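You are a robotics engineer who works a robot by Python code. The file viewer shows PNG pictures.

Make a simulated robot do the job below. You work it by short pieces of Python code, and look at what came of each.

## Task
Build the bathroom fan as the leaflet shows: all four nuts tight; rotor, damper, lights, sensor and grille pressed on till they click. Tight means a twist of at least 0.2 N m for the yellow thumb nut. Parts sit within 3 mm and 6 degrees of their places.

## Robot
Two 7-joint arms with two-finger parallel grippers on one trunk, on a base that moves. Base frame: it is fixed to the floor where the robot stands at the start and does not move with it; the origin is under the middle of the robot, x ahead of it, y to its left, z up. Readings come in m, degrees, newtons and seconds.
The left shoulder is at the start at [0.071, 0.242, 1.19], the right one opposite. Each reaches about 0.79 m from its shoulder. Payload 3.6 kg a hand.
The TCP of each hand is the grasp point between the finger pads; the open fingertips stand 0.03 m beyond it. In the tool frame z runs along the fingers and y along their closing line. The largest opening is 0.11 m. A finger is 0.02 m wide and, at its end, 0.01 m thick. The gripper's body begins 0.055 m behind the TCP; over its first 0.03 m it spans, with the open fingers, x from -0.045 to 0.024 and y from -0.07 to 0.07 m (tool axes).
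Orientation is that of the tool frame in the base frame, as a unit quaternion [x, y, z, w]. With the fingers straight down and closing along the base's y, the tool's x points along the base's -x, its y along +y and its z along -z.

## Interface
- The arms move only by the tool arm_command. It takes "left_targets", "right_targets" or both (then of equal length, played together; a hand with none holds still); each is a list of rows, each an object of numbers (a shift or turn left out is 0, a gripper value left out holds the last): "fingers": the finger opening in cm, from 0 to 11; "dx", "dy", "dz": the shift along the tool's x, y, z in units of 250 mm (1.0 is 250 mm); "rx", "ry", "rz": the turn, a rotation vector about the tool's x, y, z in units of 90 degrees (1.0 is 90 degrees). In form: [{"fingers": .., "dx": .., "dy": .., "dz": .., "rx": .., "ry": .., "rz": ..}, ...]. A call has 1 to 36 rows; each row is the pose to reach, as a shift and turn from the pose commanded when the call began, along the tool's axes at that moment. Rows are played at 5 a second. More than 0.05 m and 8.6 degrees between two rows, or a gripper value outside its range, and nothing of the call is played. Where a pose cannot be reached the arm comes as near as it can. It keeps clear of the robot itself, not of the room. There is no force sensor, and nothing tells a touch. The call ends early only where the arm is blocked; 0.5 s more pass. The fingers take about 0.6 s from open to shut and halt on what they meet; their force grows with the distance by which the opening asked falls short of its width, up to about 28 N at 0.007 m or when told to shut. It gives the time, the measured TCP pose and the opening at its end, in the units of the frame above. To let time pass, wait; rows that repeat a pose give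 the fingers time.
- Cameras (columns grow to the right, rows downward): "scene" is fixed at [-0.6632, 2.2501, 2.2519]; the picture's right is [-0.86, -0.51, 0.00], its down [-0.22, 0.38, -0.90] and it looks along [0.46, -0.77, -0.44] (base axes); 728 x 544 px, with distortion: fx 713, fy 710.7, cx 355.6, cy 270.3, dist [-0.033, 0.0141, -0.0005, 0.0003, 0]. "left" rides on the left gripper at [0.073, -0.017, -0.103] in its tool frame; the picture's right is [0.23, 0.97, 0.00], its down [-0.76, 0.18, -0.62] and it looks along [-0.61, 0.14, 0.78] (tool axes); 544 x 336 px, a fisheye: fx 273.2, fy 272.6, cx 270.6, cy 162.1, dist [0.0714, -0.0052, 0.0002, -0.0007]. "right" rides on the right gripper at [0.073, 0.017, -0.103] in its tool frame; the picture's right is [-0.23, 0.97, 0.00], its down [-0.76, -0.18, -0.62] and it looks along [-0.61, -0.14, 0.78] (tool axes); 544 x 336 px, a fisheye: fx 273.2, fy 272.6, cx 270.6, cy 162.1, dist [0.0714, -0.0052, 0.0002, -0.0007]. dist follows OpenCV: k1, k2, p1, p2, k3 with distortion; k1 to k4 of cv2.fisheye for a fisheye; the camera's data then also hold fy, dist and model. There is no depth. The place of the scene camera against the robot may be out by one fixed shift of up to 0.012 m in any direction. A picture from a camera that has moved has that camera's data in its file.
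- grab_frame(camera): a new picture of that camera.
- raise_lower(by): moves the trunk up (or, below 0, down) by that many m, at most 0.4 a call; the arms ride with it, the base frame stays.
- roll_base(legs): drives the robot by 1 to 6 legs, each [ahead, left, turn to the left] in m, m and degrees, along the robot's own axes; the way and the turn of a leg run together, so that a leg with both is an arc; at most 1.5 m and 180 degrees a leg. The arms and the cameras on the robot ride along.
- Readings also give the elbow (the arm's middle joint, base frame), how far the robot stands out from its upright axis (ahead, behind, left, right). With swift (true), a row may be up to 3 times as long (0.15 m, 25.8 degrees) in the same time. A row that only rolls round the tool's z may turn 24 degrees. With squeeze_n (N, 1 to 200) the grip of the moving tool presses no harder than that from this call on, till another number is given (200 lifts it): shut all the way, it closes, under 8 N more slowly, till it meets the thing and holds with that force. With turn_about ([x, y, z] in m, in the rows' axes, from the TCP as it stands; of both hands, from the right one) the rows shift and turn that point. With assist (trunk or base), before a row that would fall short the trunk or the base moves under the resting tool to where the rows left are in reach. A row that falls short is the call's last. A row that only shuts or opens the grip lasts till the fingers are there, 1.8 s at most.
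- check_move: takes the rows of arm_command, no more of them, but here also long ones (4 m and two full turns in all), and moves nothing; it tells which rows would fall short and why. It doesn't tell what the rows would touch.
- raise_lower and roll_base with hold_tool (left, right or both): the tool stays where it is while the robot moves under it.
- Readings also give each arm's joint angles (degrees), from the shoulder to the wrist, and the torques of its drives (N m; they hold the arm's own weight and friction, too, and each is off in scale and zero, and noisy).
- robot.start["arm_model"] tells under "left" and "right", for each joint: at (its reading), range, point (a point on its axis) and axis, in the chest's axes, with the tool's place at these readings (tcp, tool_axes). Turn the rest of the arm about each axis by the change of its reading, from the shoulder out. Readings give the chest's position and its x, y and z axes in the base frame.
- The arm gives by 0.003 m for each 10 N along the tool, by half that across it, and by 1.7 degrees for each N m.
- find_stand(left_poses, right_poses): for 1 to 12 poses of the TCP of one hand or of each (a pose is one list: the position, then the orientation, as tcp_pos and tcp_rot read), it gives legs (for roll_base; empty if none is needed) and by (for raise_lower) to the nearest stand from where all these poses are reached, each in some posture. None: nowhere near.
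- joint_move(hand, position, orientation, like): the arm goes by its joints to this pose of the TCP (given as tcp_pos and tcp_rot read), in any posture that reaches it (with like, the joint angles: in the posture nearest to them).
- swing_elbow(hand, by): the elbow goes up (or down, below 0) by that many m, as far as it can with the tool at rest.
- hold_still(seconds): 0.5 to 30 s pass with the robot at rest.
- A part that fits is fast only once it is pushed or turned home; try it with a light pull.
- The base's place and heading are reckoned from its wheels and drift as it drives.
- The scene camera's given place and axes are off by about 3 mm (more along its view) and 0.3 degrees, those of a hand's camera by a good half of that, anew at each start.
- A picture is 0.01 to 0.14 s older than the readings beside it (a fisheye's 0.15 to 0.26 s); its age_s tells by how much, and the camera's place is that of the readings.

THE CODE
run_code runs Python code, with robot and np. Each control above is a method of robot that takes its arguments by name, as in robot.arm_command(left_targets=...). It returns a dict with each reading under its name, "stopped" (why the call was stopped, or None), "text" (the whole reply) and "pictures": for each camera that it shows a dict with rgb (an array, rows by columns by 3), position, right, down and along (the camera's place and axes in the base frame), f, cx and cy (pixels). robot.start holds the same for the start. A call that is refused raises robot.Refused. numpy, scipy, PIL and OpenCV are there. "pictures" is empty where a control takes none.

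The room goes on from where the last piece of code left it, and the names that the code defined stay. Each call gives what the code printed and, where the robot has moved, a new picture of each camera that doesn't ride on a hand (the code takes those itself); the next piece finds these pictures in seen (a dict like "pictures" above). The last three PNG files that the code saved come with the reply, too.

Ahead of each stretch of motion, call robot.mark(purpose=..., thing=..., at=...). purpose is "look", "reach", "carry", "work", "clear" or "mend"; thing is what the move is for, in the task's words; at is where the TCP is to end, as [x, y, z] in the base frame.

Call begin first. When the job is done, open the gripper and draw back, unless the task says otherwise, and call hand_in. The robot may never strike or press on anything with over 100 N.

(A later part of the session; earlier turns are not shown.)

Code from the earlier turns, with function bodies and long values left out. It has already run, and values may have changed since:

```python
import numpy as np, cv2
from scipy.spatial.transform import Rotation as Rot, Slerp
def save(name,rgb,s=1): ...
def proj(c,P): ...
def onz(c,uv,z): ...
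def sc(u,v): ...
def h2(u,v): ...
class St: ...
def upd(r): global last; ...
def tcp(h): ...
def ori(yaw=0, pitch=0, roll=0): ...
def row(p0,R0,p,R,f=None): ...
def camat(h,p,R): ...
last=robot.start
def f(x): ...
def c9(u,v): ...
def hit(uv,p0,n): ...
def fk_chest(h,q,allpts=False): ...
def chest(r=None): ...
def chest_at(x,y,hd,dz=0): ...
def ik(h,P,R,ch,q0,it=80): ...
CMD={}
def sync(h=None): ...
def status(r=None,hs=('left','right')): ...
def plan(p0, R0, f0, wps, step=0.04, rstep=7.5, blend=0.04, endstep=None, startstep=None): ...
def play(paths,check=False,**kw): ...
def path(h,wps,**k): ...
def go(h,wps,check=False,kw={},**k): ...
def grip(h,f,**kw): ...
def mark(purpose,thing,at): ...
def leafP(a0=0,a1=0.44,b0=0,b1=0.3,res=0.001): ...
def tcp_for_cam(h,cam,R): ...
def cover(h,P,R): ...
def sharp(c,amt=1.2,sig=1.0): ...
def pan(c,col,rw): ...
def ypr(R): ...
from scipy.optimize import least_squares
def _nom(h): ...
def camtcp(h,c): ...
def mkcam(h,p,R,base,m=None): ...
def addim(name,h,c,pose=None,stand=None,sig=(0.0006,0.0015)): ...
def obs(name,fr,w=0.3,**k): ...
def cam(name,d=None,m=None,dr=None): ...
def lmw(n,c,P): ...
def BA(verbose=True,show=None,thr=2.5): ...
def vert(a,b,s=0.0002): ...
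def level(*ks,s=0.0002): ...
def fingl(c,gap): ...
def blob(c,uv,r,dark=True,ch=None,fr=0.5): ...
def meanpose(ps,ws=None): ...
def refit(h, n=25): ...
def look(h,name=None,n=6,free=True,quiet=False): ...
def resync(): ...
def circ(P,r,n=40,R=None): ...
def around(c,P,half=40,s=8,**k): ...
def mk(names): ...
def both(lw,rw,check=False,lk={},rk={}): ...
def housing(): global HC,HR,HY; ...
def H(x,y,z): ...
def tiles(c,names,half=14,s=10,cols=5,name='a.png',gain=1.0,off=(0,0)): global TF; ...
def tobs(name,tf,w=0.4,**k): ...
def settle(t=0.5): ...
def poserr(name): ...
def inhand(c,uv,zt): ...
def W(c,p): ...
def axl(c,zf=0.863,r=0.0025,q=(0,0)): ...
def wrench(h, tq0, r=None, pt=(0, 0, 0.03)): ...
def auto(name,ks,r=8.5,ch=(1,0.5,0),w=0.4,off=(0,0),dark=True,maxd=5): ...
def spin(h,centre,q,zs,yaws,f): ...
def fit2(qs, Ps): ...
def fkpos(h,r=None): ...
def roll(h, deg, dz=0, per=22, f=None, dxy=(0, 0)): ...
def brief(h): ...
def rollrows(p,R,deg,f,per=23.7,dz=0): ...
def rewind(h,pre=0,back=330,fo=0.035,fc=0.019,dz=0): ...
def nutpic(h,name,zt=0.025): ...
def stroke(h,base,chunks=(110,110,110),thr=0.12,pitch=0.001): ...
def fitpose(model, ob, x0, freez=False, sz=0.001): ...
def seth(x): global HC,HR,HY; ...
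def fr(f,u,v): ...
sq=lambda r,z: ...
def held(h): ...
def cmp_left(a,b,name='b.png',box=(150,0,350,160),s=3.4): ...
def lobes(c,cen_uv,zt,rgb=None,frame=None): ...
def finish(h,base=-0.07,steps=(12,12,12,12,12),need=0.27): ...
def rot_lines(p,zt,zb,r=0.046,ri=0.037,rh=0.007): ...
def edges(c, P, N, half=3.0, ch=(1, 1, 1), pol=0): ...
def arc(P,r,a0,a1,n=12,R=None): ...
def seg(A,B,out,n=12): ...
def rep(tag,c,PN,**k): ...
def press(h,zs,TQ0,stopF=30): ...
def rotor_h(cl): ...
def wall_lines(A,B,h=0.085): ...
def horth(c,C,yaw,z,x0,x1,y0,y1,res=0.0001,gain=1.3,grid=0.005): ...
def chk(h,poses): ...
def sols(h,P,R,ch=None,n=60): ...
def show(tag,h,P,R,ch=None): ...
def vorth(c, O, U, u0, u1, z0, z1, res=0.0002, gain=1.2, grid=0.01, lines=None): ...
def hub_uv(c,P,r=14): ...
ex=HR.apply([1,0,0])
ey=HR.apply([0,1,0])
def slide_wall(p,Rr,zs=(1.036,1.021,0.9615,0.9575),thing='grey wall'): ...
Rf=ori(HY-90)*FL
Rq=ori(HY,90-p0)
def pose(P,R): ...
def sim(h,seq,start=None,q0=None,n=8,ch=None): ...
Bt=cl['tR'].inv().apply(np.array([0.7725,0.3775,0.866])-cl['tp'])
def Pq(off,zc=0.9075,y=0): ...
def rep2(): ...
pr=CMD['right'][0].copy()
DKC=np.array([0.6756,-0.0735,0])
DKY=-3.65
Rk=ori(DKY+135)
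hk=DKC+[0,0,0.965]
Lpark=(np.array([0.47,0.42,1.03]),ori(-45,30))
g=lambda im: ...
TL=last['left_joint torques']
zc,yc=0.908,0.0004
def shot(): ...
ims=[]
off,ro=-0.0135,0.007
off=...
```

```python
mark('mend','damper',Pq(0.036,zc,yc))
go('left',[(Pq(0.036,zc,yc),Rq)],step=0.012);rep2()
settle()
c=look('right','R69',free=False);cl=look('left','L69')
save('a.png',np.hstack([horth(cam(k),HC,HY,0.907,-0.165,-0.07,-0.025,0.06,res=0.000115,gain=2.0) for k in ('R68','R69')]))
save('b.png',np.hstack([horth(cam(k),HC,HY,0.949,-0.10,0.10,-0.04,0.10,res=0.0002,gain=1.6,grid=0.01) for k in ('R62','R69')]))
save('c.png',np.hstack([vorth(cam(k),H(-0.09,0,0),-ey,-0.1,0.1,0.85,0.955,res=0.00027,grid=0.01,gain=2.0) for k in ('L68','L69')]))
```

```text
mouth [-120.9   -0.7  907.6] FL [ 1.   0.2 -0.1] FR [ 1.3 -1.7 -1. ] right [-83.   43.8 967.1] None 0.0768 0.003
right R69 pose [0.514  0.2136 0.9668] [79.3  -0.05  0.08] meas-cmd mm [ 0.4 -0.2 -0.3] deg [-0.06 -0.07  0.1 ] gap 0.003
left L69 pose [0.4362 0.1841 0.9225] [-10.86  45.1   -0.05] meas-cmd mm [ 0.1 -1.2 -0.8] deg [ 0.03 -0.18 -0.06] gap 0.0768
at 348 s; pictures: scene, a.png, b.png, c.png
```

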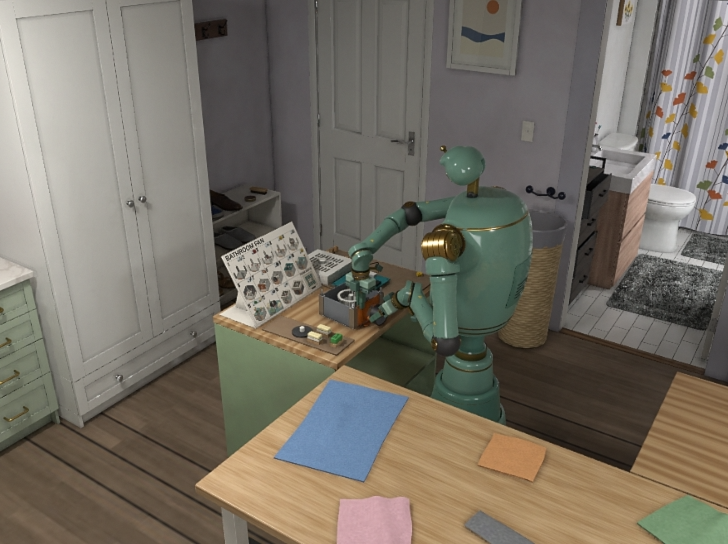

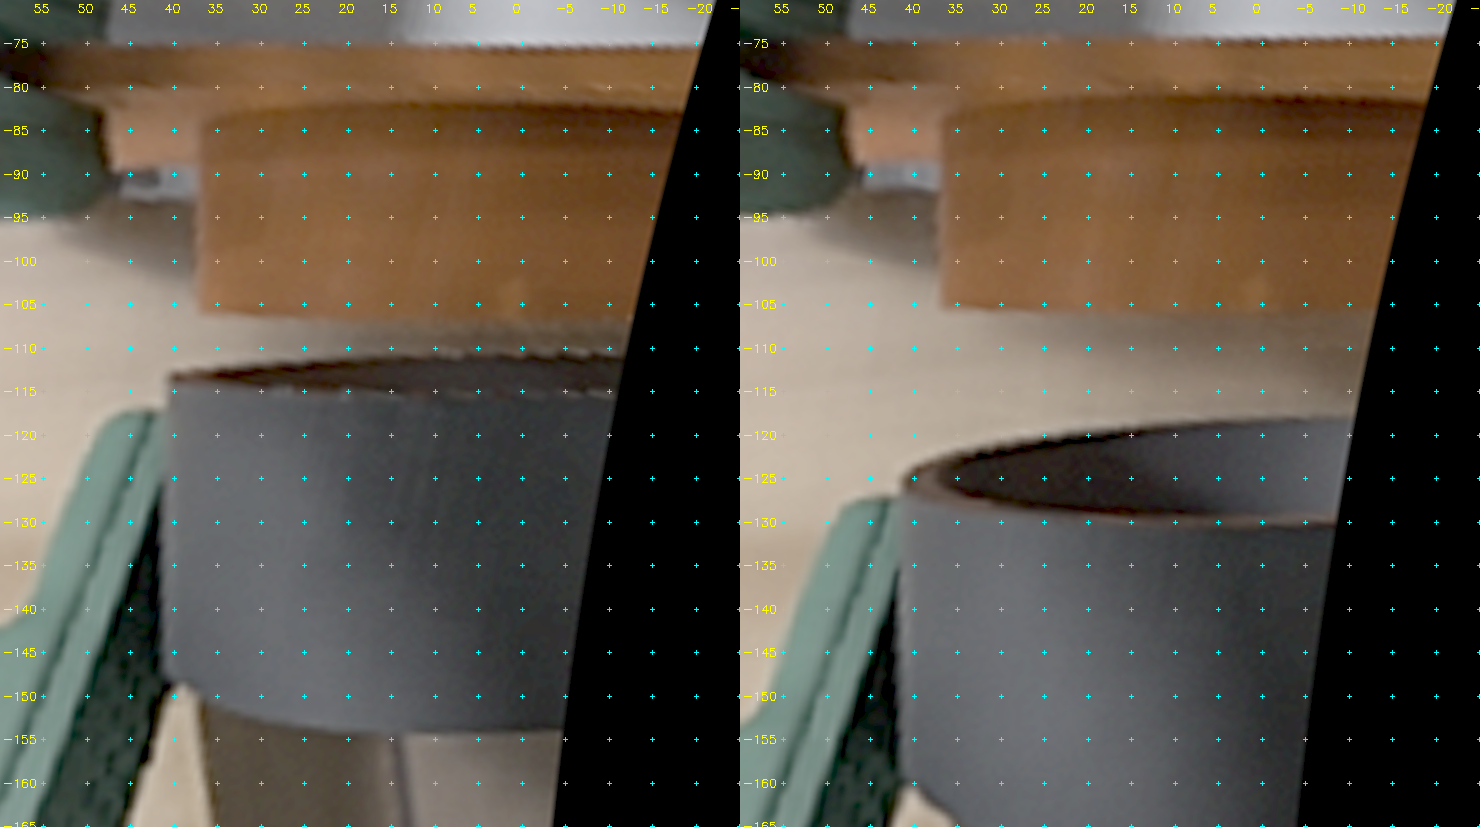

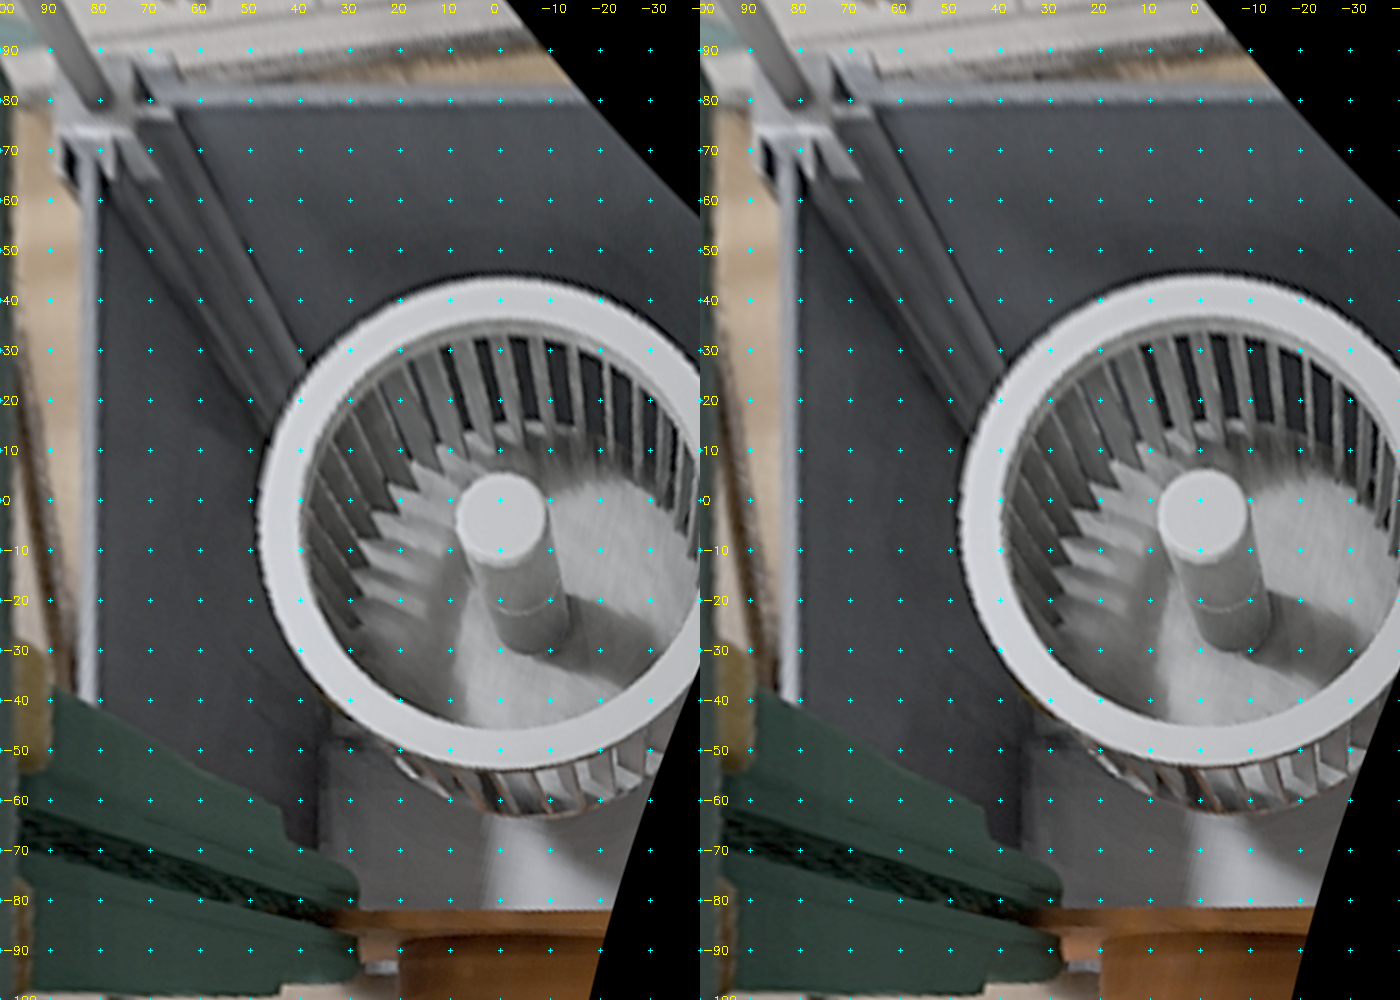

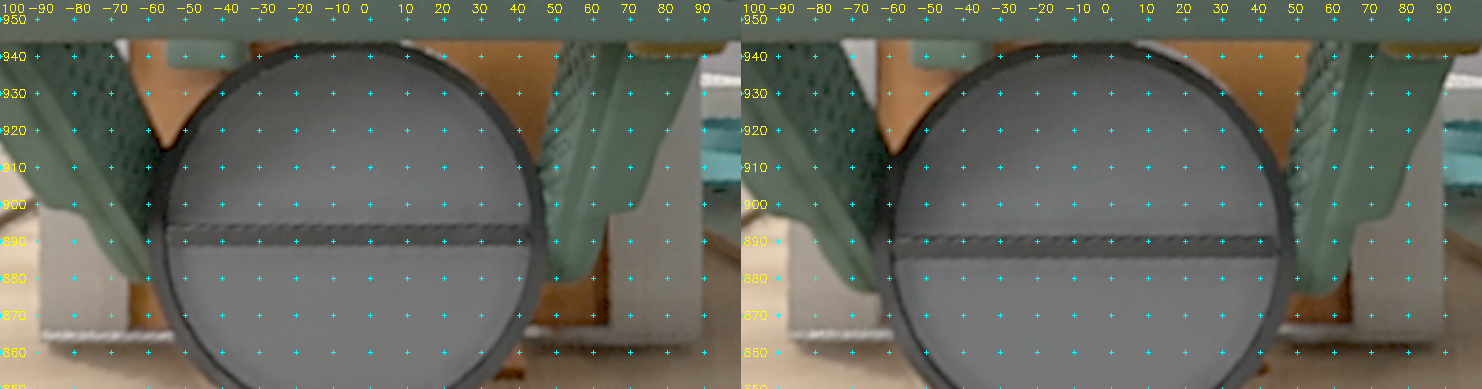

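```python
Rq=ori(HY+0.4,44.1)
zc,yc=0.9082,-0.0006
mark('work','damper',Pq(0,zc,yc))
ims=[]
TL=last['left_joint torques'];TR=last['right_joint torques']
go('left',[(Pq(0.025,zc,yc),Rq),(Pq(0.002,zc,yc),Rq)],step=0.008,blend=0.001,endstep=0.004);rep2();shot()
for off in (-0.0025,-0.0055,-0.0018):
    go('left',[(Pq(off,zc,yc),Rq)],step=0.003);print(off,end=' ');rep2();shot()
save('b.png',np.hstack(ims))
```

```text
mouth [-88.3  -0.6 905.9] FL [-0.1 -0.2 -0.6] FR [-0.2  0.1  0.1] right [-83.   43.8 967.2] None 0.0768 0.003
-0.0025 mouth [-84.1  -1.2 906.9] FL [-1.6  1.2  0.5] FR [ 0.2 -0.2 -0.2] right [-83.   43.8 967.2] None 0.0768 0.003
-0.0055 mouth [-82.6   0.4 906.6] FL [-8.2  3.1  3.2] FR [ 1.6 -0.6 -1. ] right [-82.9  43.8 966.9] None 0.0768 0.003
-0.0018 mouth [-82.8   0.5 906.6] FL [-1.5  2.5  2.4] FR [-0.2 -0.5 -0.7] right [-83.   43.8 966.9] None 0.0768 0.003
at 352 s; pictures: scene, b.png
```

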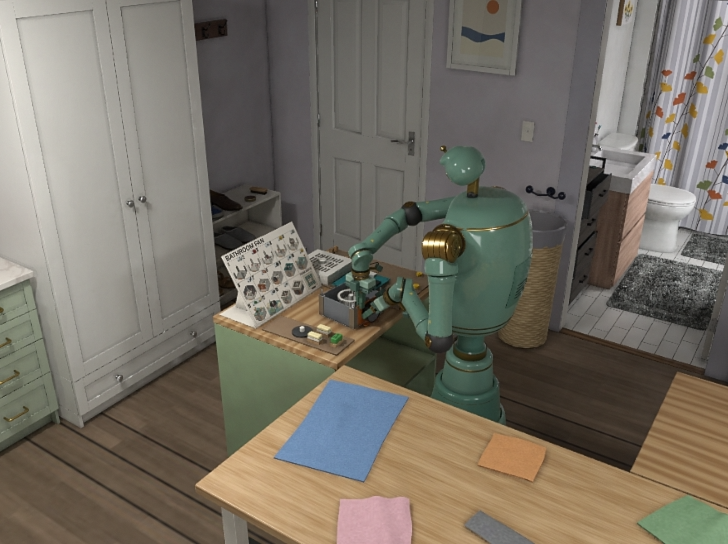

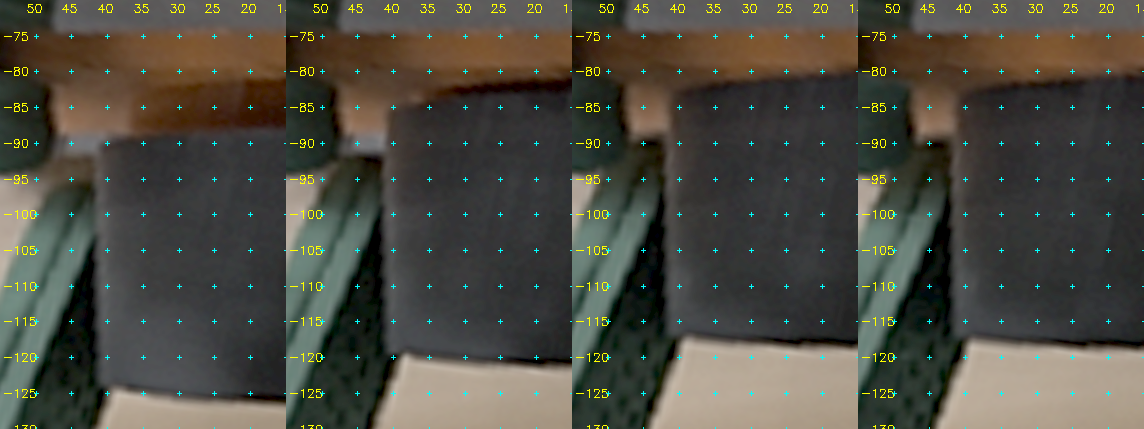

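```python
mark('clear','damper',CMD['left'][0])
grip('left',0.096);settle();status()
c=look('right','R70',free=False);cl=look('left','L70')
save('a.png',np.hstack([horth(cam(k),HC,HY,0.907,-0.135,-0.07,-0.02,0.06,res=0.000115,gain=2.0) for k in ('R66','R70')]))
save('b.png',np.hstack([vorth(cam(k),H(-0.117,0,0),-ey,-0.05,0.05,0.86,0.955,res=0.00014,grid=0.005,gain=2.0) for k in ('L66','L70')]))
```

```text
t 353.3 stopped: None
left [0.4728 0.1759 0.9224] yaw/pitch/roll [-10.72  44.26  -0.14] gap 0.0959 q [-7.6, 11.9, -36.2, 122.6, 4.9, -79.7, 51.6] tq [4.04, -1.39, -0.32, 7.21, -0.26, 0.39, 0.1] elbow [0.118, 0.3761, 1.0063]
right [0.5144 0.2139 0.967 ] yaw/pitch/roll [79.29 -0.07  0.09] gap 0.003 q [81.3, -13.6, -105.8, 65.3, -121.3, 87.6, 156.7] tq [11.05, -3.6, 8.23, 0.87, 0.29, -0.11, -0.01] elbow [0.4443, -0.0539, 1.2407]
right R70 pose [0.5141 0.2136 0.9667] [79.3  -0.05  0.09] meas-cmd mm [ 0.4 -0.2 -0.4] deg [-0.07 -0.08  0.1 ] gap 0.003
left L70 pose [0.473  0.1761 0.9235] [-10.54  44.17  -0.06] meas-cmd mm [-0.6 -0.6 -0.4] deg [ 0.06 -0.15 -0.17] gap 0.0959
at 353 s; pictures: scene, a.png, b.png
```

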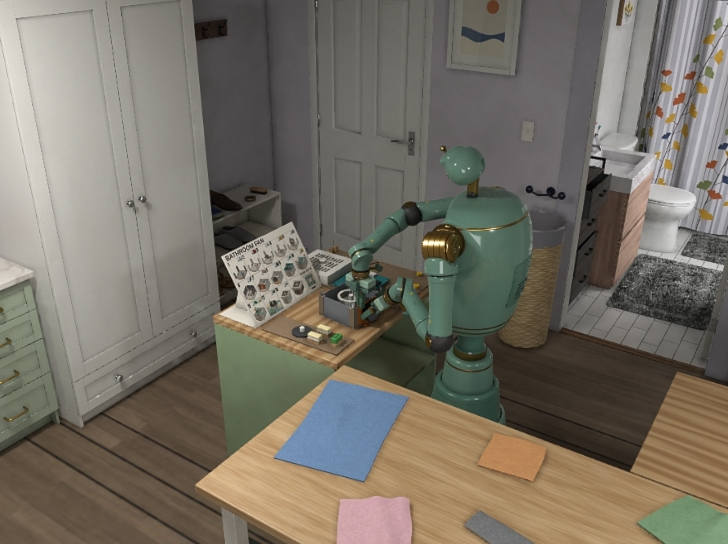

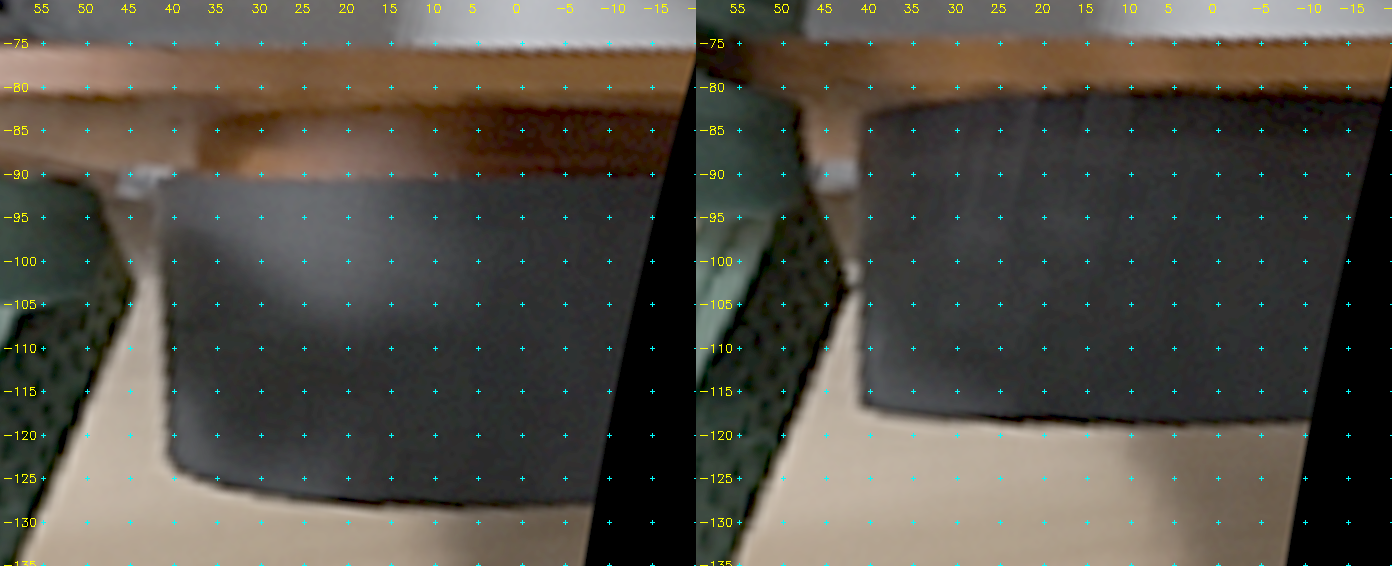

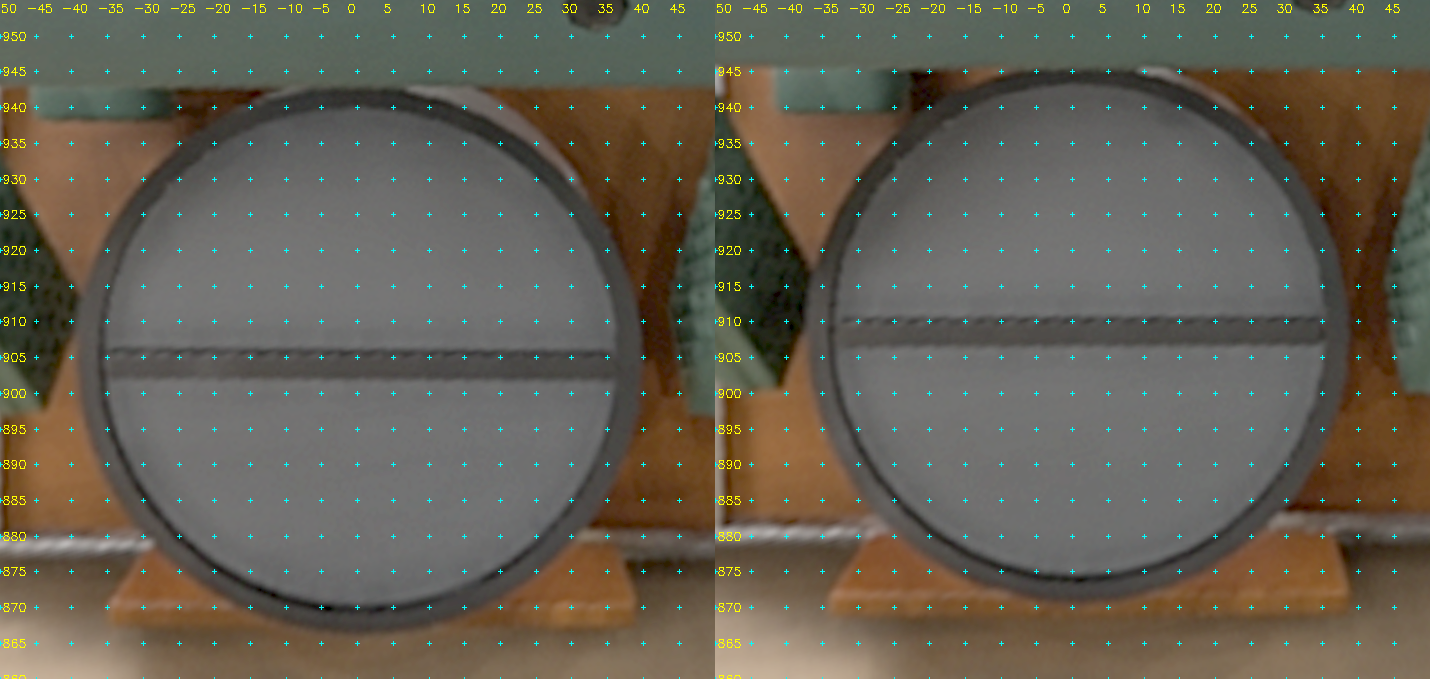

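```python
pl=CMD['left'][0].copy()
mark('clear','damper',Lpark[0])
grip('right',0.016)
c=look('right','R71');save('a.png',horth(c,HC,HY,0.907,-0.135,-0.07,-0.02,0.06,res=0.00016,gain=2.0))
lw=[(pl-Rq.apply([0,0,0.025])-0.03*ex,Rq,0.096),(np.array([0.435,0.30,0.962]),ori(-22,38),0.09),(*Lpark,0.08)]
Rr=ori(HY+110)
rw=[(pr+[0,0,0.045],Rf,0.016),(H(-0.02,0.01,1.012),Rr,0.036),(H(0,0,0.99),Rr,0.036)]
chk('left',[w[:2] for w in lw]);chk('right',[w[:2] for w in rw]+[(H(0,0,0.955),Rr)])
mark('reach','rotor',H(0,0,0.99))
both(lw,rw,lk=dict(step=0.03,blend=0.01),rk=dict(step=0.025,blend=0.012,endstep=0.01))
settle();status()
c=look('right','R72');cl=look('left','L72')
save('b.png',horth(c,HC,HY,0.945,-0.1,0.1,-0.1,0.1,res=0.00022,grid=0.01));save('c.png',cl['rgb'][::-1,::-1].copy(),2)
print(HR.inv().apply(c['tp']-HC))
```

```text
right R71 pose [0.5134 0.2144 0.9669] [79.26 -0.03  0.05] meas-cmd mm [-0.3  1.2 -0.3] deg [-0.07 -0.07  0.11] gap 0.0161
every row is in reach
every row is in reach
t 357.8 stopped: None
left [0.4681 0.4191 1.0282] yaw/pitch/roll [-45.02  29.93   0.15] gap 0.0806 q [-19.5, 78.8, 4.0, 128.1, 91.6, -60.8, 5.9] tq [6.01, 9.17, 5.88, 2.77, 0.17, 0.47, 0.05] elbow [0.1567, 0.6343, 1.2463]
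right [0.5868 0.1552 0.9899] yaw/pitch/roll [99.33  0.07  0.09] gap 0.0359 q [85.9, -6.4, -106.1, 61.0, -114.5, 86.7, 124.1] tq [12.22, -0.7, 6.71, 0.16, 0.04, 0.03, -0.1] elbow [0.4575, -0.0912, 1.2624]
right R72 pose [0.5875 0.1553 0.9898] [99.25  0.06  0.05] meas-cmd mm [-0.4  0.1 -0.4] deg [ 0.12 -0.06  0.1 ] gap 0.0359
left L72 pose [0.4686 0.4196 1.0293] [-44.98  30.     0.1 ] meas-cmd mm [-2.5 -0.8 -1.2] deg [-0.11  0.13 -0.07] gap 0.0806
[-0.0002 -0.      0.9898]
at 358 s; pictures: scene, a.png, b.png, c.png
```

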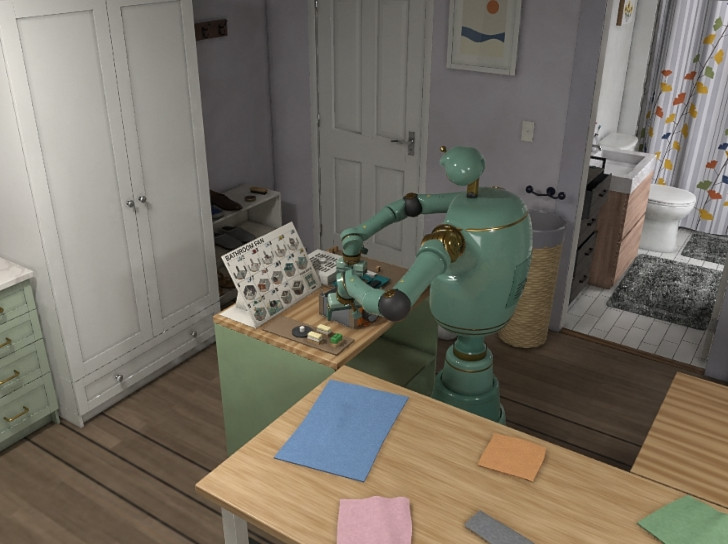

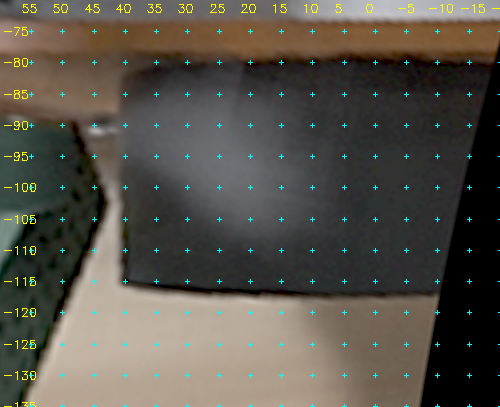

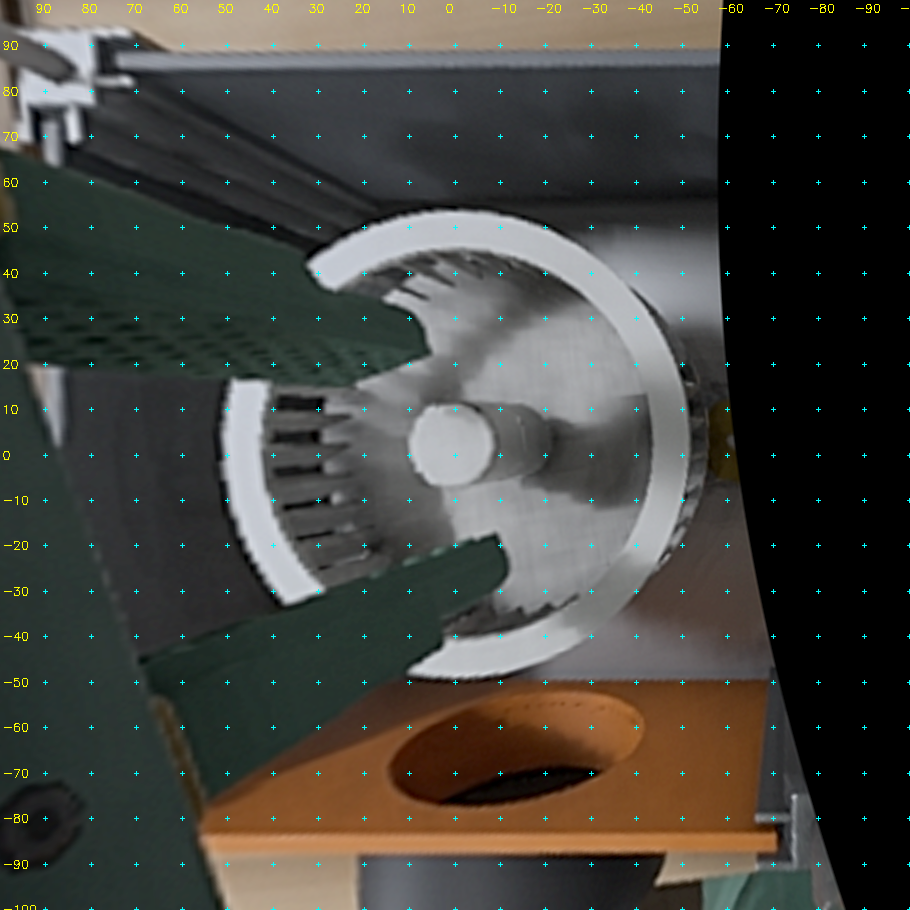

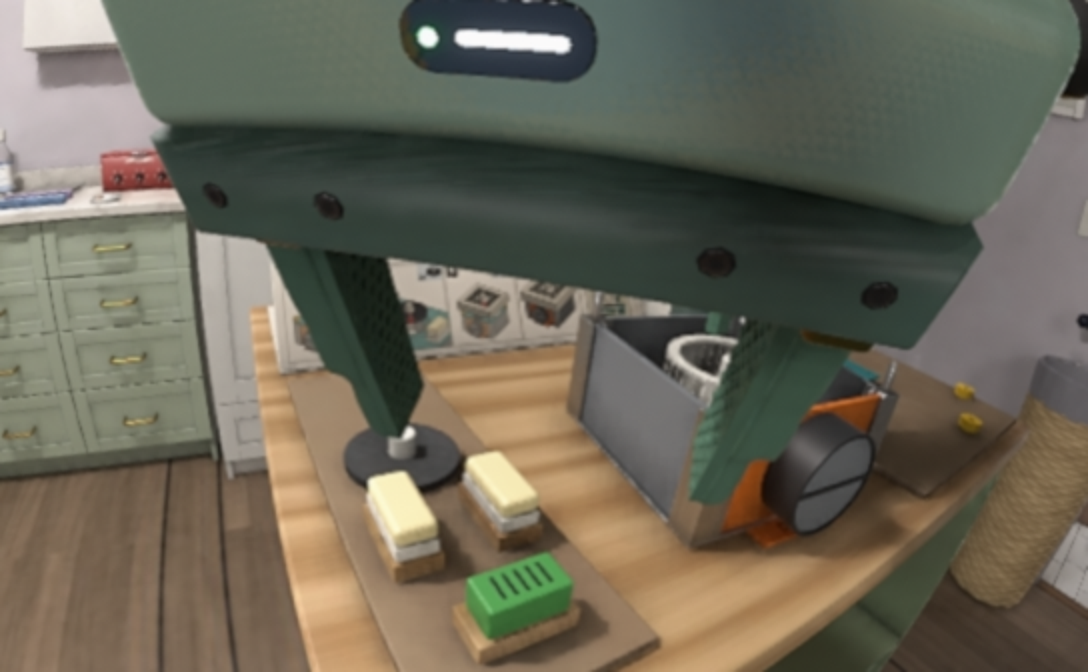

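```python
pk=H(0.0021,0.0005,0.9575)
mark('reach','rotor',pk)
go('right',[(pk+[0,0,-0.004],Rr,0.034),(pk,Rr,0.03)],step=0.015,blend=0.0005,endstep=0.004)
grip('right',0.0);settle();brief('right')
TQ=last['right_joint torques'];c0=look('right','R73',free=False)
def rise(c0,c1,zs=0.949):
    # camera shift between two pictures of the same housing, from corner tracking
    g0=cv2.cvtColor(c0['rgb'],cv2.COLOR_RGB2GRAY);g1=cv2.cvtColor(c1['rgb'],cv2.COLOR_RGB2GRAY)
    Ps=np.array(PTS);p0=proj(c0,Ps).astype(np.float32).reshape(-1,1,2)
    p1,st,er=cv2.calcOpticalFlowPyrLK(g0,g1,p0,None,winSize=(17,17),maxLevel=2)
    d=(p1-p0).reshape(-1,2);return p0.reshape(-1,2),d
save('a.png',c0['rgb'],2)
```

```text
t 360.3 z 0.9560 fk 0.9550 cmd 0.9575 dxy [ 0.6 -1.6] lag 0.0 q7 122.4 tq [12.29, -1.52, 6.26, -0.06, -0.04, -0.06, -0.09] gap 0.0189
right R73 pose [0.5904 0.1544 0.9559] [99.27  0.11 -0.1 ] meas-cmd mm [ 0.6 -1.  -1.6] deg [0.09 0.12 0.07] gap 0.0189
at 360 s; pictures: scene, a.png
```

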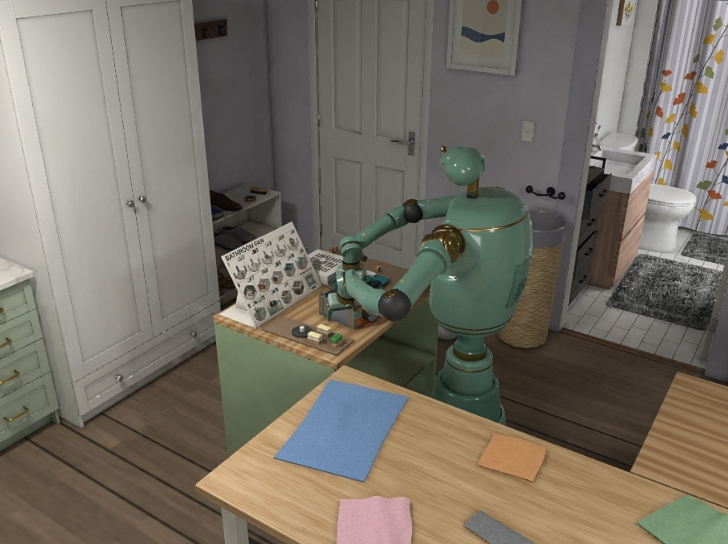

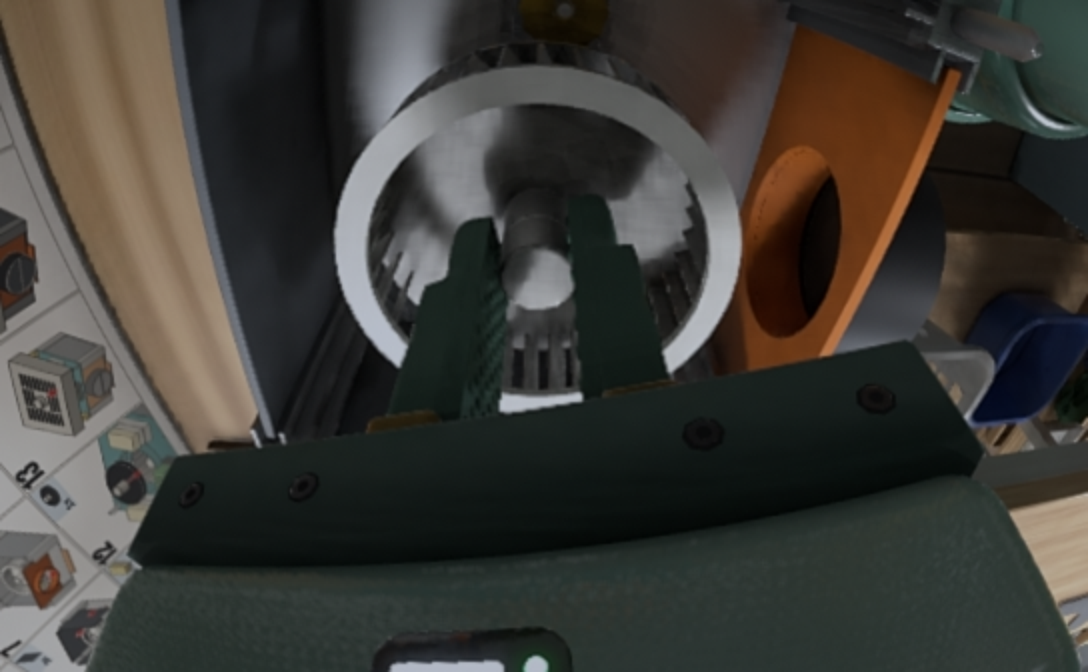

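```python
def track(c0,c1,uv):
    g0=cv2.cvtColor(c0['rgb'],cv2.COLOR_RGB2GRAY).astype(np.float32);g1=cv2.cvtColor(c1['rgb'],cv2.COLOR_RGB2GRAY).astype(np.float32)
    g1=np.clip(g1*g0.mean()/g1.mean(),0,255)
    p0=np.array(uv,np.float32).reshape(-1,1,2)
    p1,st,er=cv2.calcOpticalFlowPyrLK(g0.astype(np.uint8),g1.astype(np.uint8),p0,None,winSize=(15,15),maxLevel=2)
    return p1.reshape(-1,2).astype(float)
def lift(c0,c1,uv,zs):
    # rise of the TCP between two pictures, from fixed points at known heights
    P=np.array([onz(c0,u,z) for u,z in zip(uv,zs)]);p1=track(c0,c1,uv)
    def f(x):
        Q=Rot.from_rotvec(x[3:]*0.01).inv().apply(P-c0['tp']-x[:3]*1e-3)+c0['tp']
        return np.r_[(proj(c0,Q)-p1).ravel(),x[3:]*0.3]
    s=least_squares(f,np.zeros(6));return np.round(s.x[:3],2),round(float(np.abs(s.fun[:-3]).max()),2)
UV=[(478,38),(468,14),(134,217),(282,6),(398,14),(404,74),(395,167),(60,245),(30,190)];ZS=[0.949,0.949,0.949,0.895,0.864,0.877,0.937,0.9,0.88]
UV=UV[:5];ZS=ZS[:5]
mark('work','rotor',pk+[0,0,0.002])
for dz in (0.0012,0.0022):
    go('right',[(pk+[0,0,dz],Rr)],step=0.004);F1=wrench('right',TQ);settle()
    c1=look('right',None,free=False,quiet=True);print(dz,'F',np.round(F1,1),np.round(wrench('right',TQ),1),'z',last['right_tcp_pos'][2],round(fkpos('right')[2],4),lift(c0,c1,UV,ZS))
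    if wrench('right',TQ)[2]<-4.5: break
```

```text
0.0012 F [ 1.4 -0.6 -3.4] [ 2.1 -0.9 -3.7] z 0.956 0.9559 (array([-0.09, -0.02, -0.02]), 0.04)
0.0022 F [ 2.7 -0.5 -7.2] [ 2.3 -0.8 -5.9] z 0.956 0.9558 (array([-0.11, -0.  ,  0.  ]), 0.05)
at 362 s; pictures: scene
```

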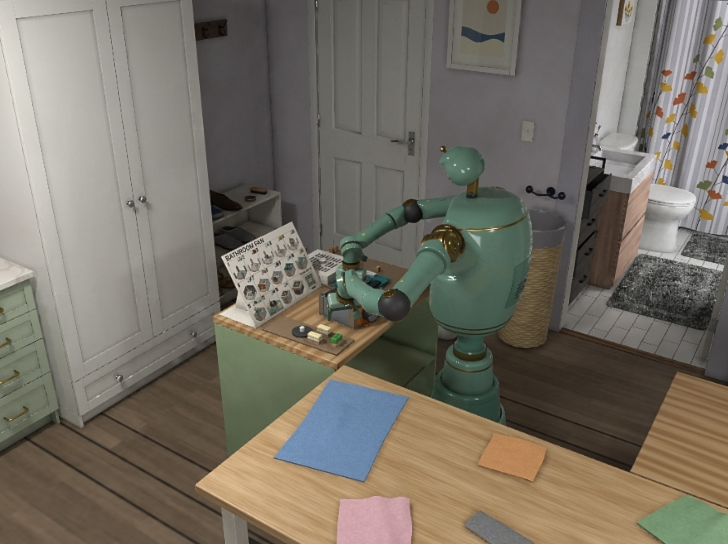

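```python
go('right',[(pk+[0,0,0.001],Rr)],step=0.004)
c1=look('right',None,free=False,quiet=True);L=lift(c0,c1,UV,ZS);print(np.round(wrench('right',TQ),1),L)
if abs(L[0][2])<0.25:
    mark('clear','rotor',pk+[0,0,0.06])
    grip('right',0.034)
    rw=[(pk+[0,0,0.06],Rr,0.034),(np.array([0.645,0.02,1.025]),ori(118),0.08),(hk+[0,0,0.03],Rk,0.10),(hk,Rk,0.10)]
    mark('reach','teal deck',hk)
    go('right',rw,step=0.035,blend=0.025,endstep=0.012);brief('right')
    settle()
    c=look('right','R74');save('a.png',c['rgb'],2);save('b.png',horth(c,DKC,DKY,0.892,-0.1,0.1,-0.1,0.1,res=0.00022,grid=0.01))
    print(Rot.from_euler('z',-DKY,degrees=True).apply(c['tp']-DKC))
```

```text
[ 1.4 -1.5 -6.2] (array([-0.06,  0.03,  0.  ]), 0.08)
t 366.0 z 0.9642 fk 0.9644 cmd 0.9650 dxy [-3.  -1.1] lag 0.1 q7 68.2 tq [13.41, 0.36, 6.57, -0.42, -0.06, -0.04, -0.05] gap 0.1
right R74 pose [ 0.6742 -0.0741  0.9645] [131.33   0.05   0.03] meas-cmd mm [-2.6 -1.  -0.9] deg [ 0.1   0.02 -0.02] gap 0.1
[-0.0014 -0.0006  0.9645]
at 366 s; pictures: scene, a.png, b.png
```

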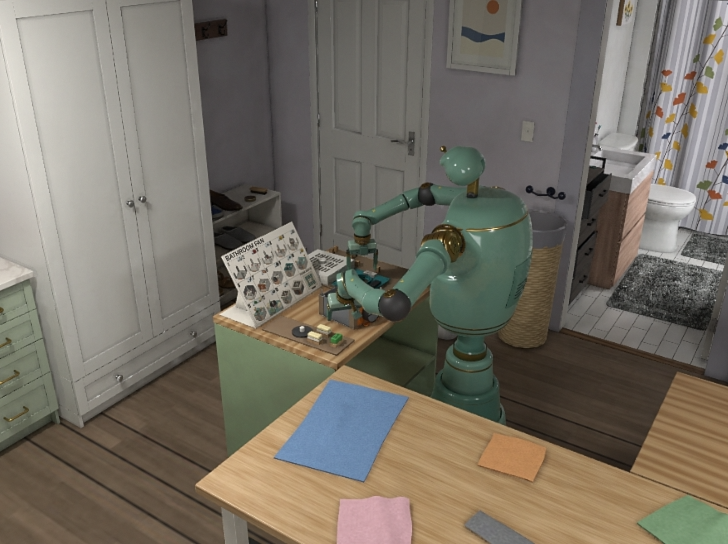

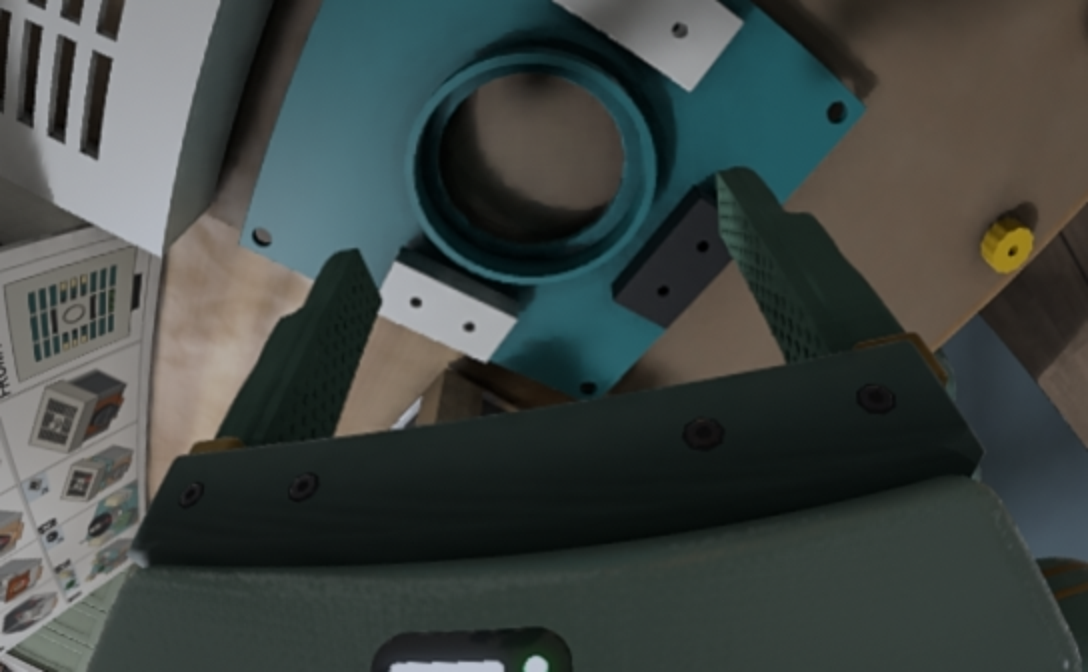

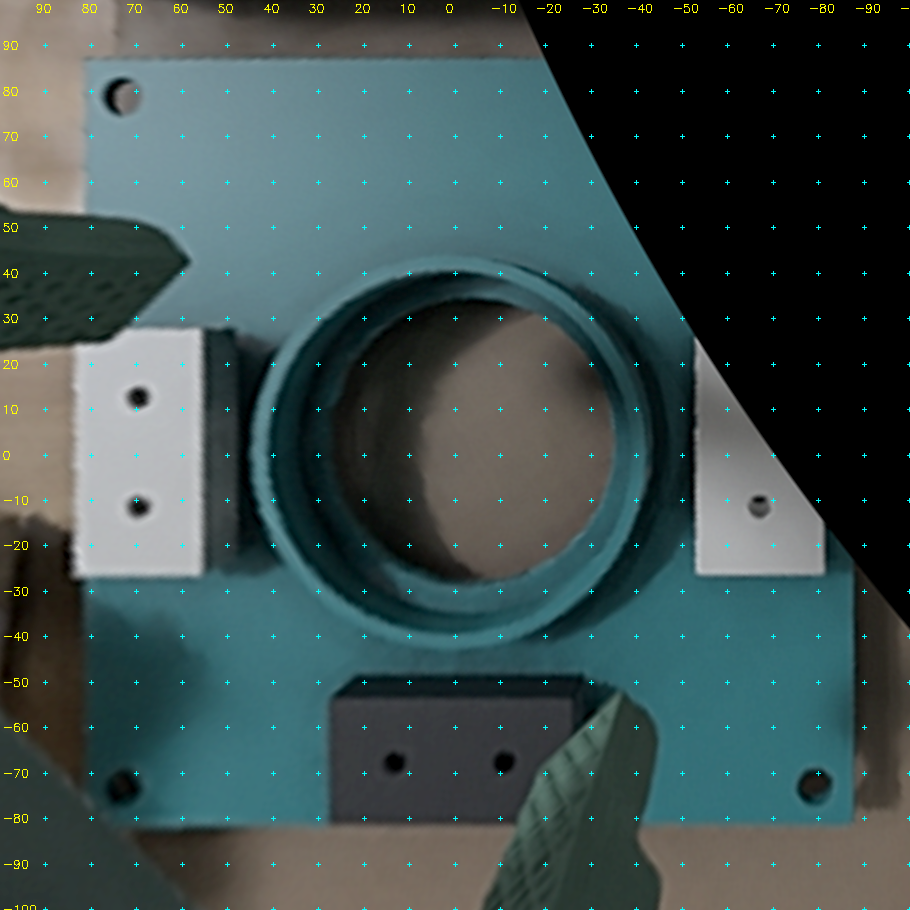

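```python
DR=Rot.from_euler('z',DKY,degrees=True)
pg=DKC+DR.apply([0.0012,0.0013,0.9125])
mark('reach','teal deck',pg)
go('right',[(pg+[0,0,0.02],Rk,0.10),(pg,Rk,0.098)],step=0.02,blend=0.005,endstep=0.008);brief('right')
grip('right',0.07);settle();brief('right')
c=look('right','R75');save('a.png',c['rgb'],2);save('b.png',horth(c,DKC,DKY,0.880,-0.1,0.1,-0.1,0.1,res=0.00022,grid=0.01))
print(DR.inv().apply(c['tp']-DKC))
```

```text
t 367.8 z 0.9117 fk 0.9118 cmd 0.9125 dxy [-0.5 -0.5] lag -0.0 q7 65.6 tq [12.94, 0.82, 5.58, -0.08, 0.09, 0.06, -0.1] gap 0.0981
t 368.9 z 0.9119 fk 0.9124 cmd 0.9125 dxy [ 0.  -0.4] lag -0.0 q7 65.4 tq [12.63, 0.76, 5.14, 0.16, -0.01, 0.01, -0.04] gap 0.0856
right R75 pose [ 0.6768 -0.0724  0.9119] [131.34   0.05   0.03] meas-cmd mm [-0.2 -0.2 -1.1] deg [ 0.1   0.01 -0.03] gap 0.0856
[0.0011 0.0012 0.9119]
at 369 s; pictures: scene, a.png, b.png
```

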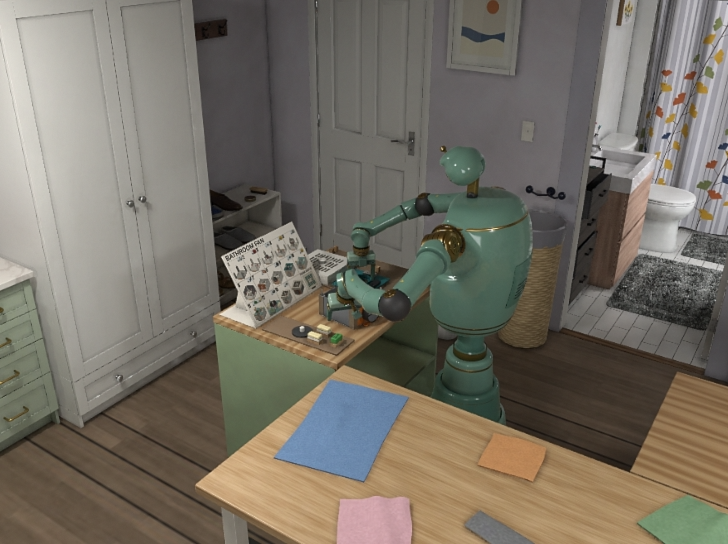

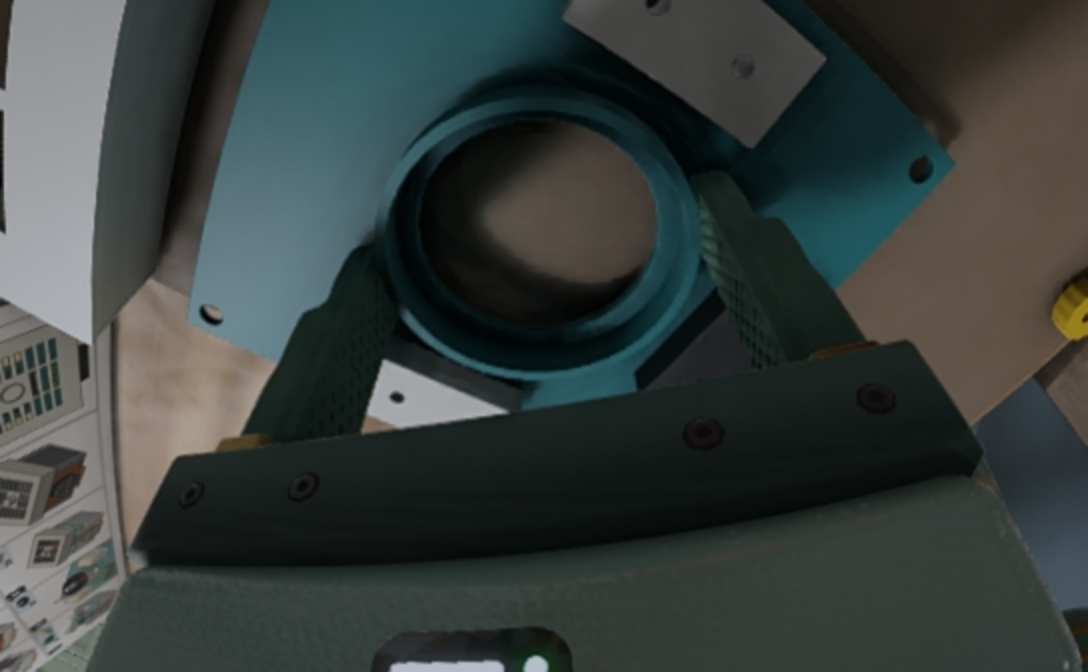

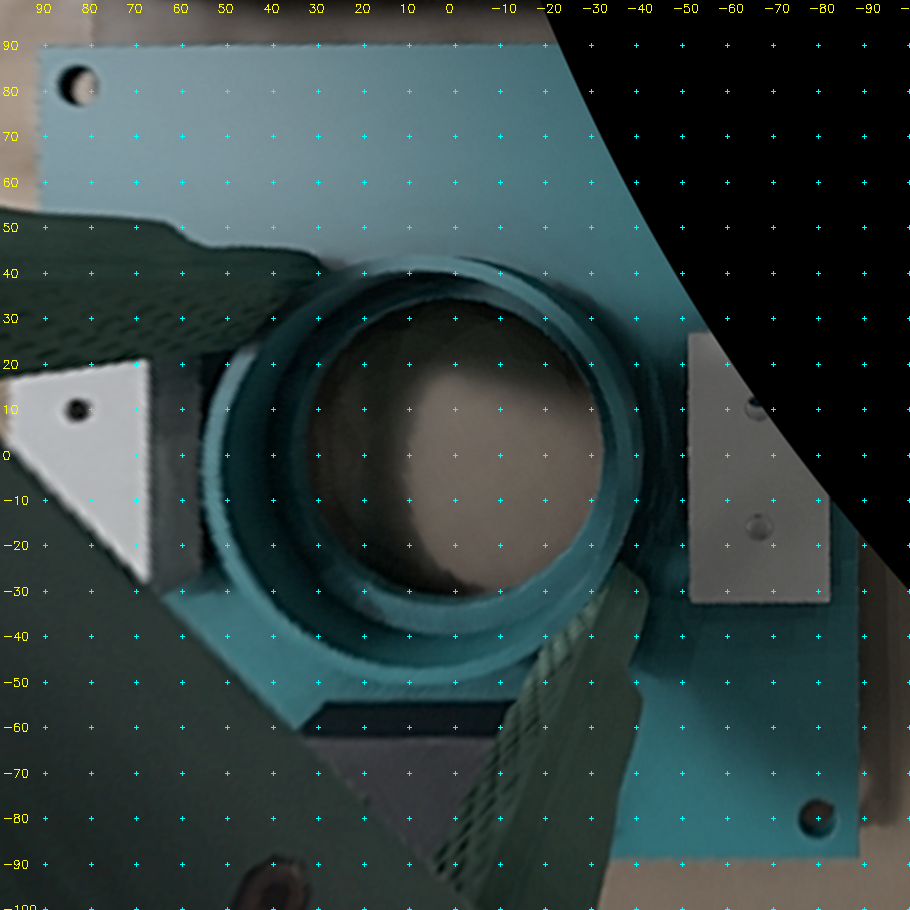

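```python
ims=[]
cc=cam('R72')
ims.append(horth(cc,HC,HY,0.949,0.06,0.10,0.06,0.10,res=0.0001,gain=1.5))
ims.append(horth(cc,HC,HY,0.949,-0.10,-0.06,-0.10,-0.06,res=0.0001,gain=1.5))
cc=cam('R73')
ims.append(horth(cc,HC,HY,0.949,-0.10,-0.06,-0.10,-0.06,res=0.0001,gain=1.8))
save('a.png',np.hstack([i[:400,:400] for i in ims]))
save('b.png',horth(cam('R72'),HC,HY,0.949,-0.1,0.1,-0.1,0.1,res=0.0002,grid=0.005))
for k in ('R72','R73'): print(HR.inv().apply(cam(k)['position']-HC))
```

```text
[ 0.0073 -0.0741  1.0913]
[ 0.0107 -0.0745  1.0574]
at 369 s; pictures: a.png, b.png
```

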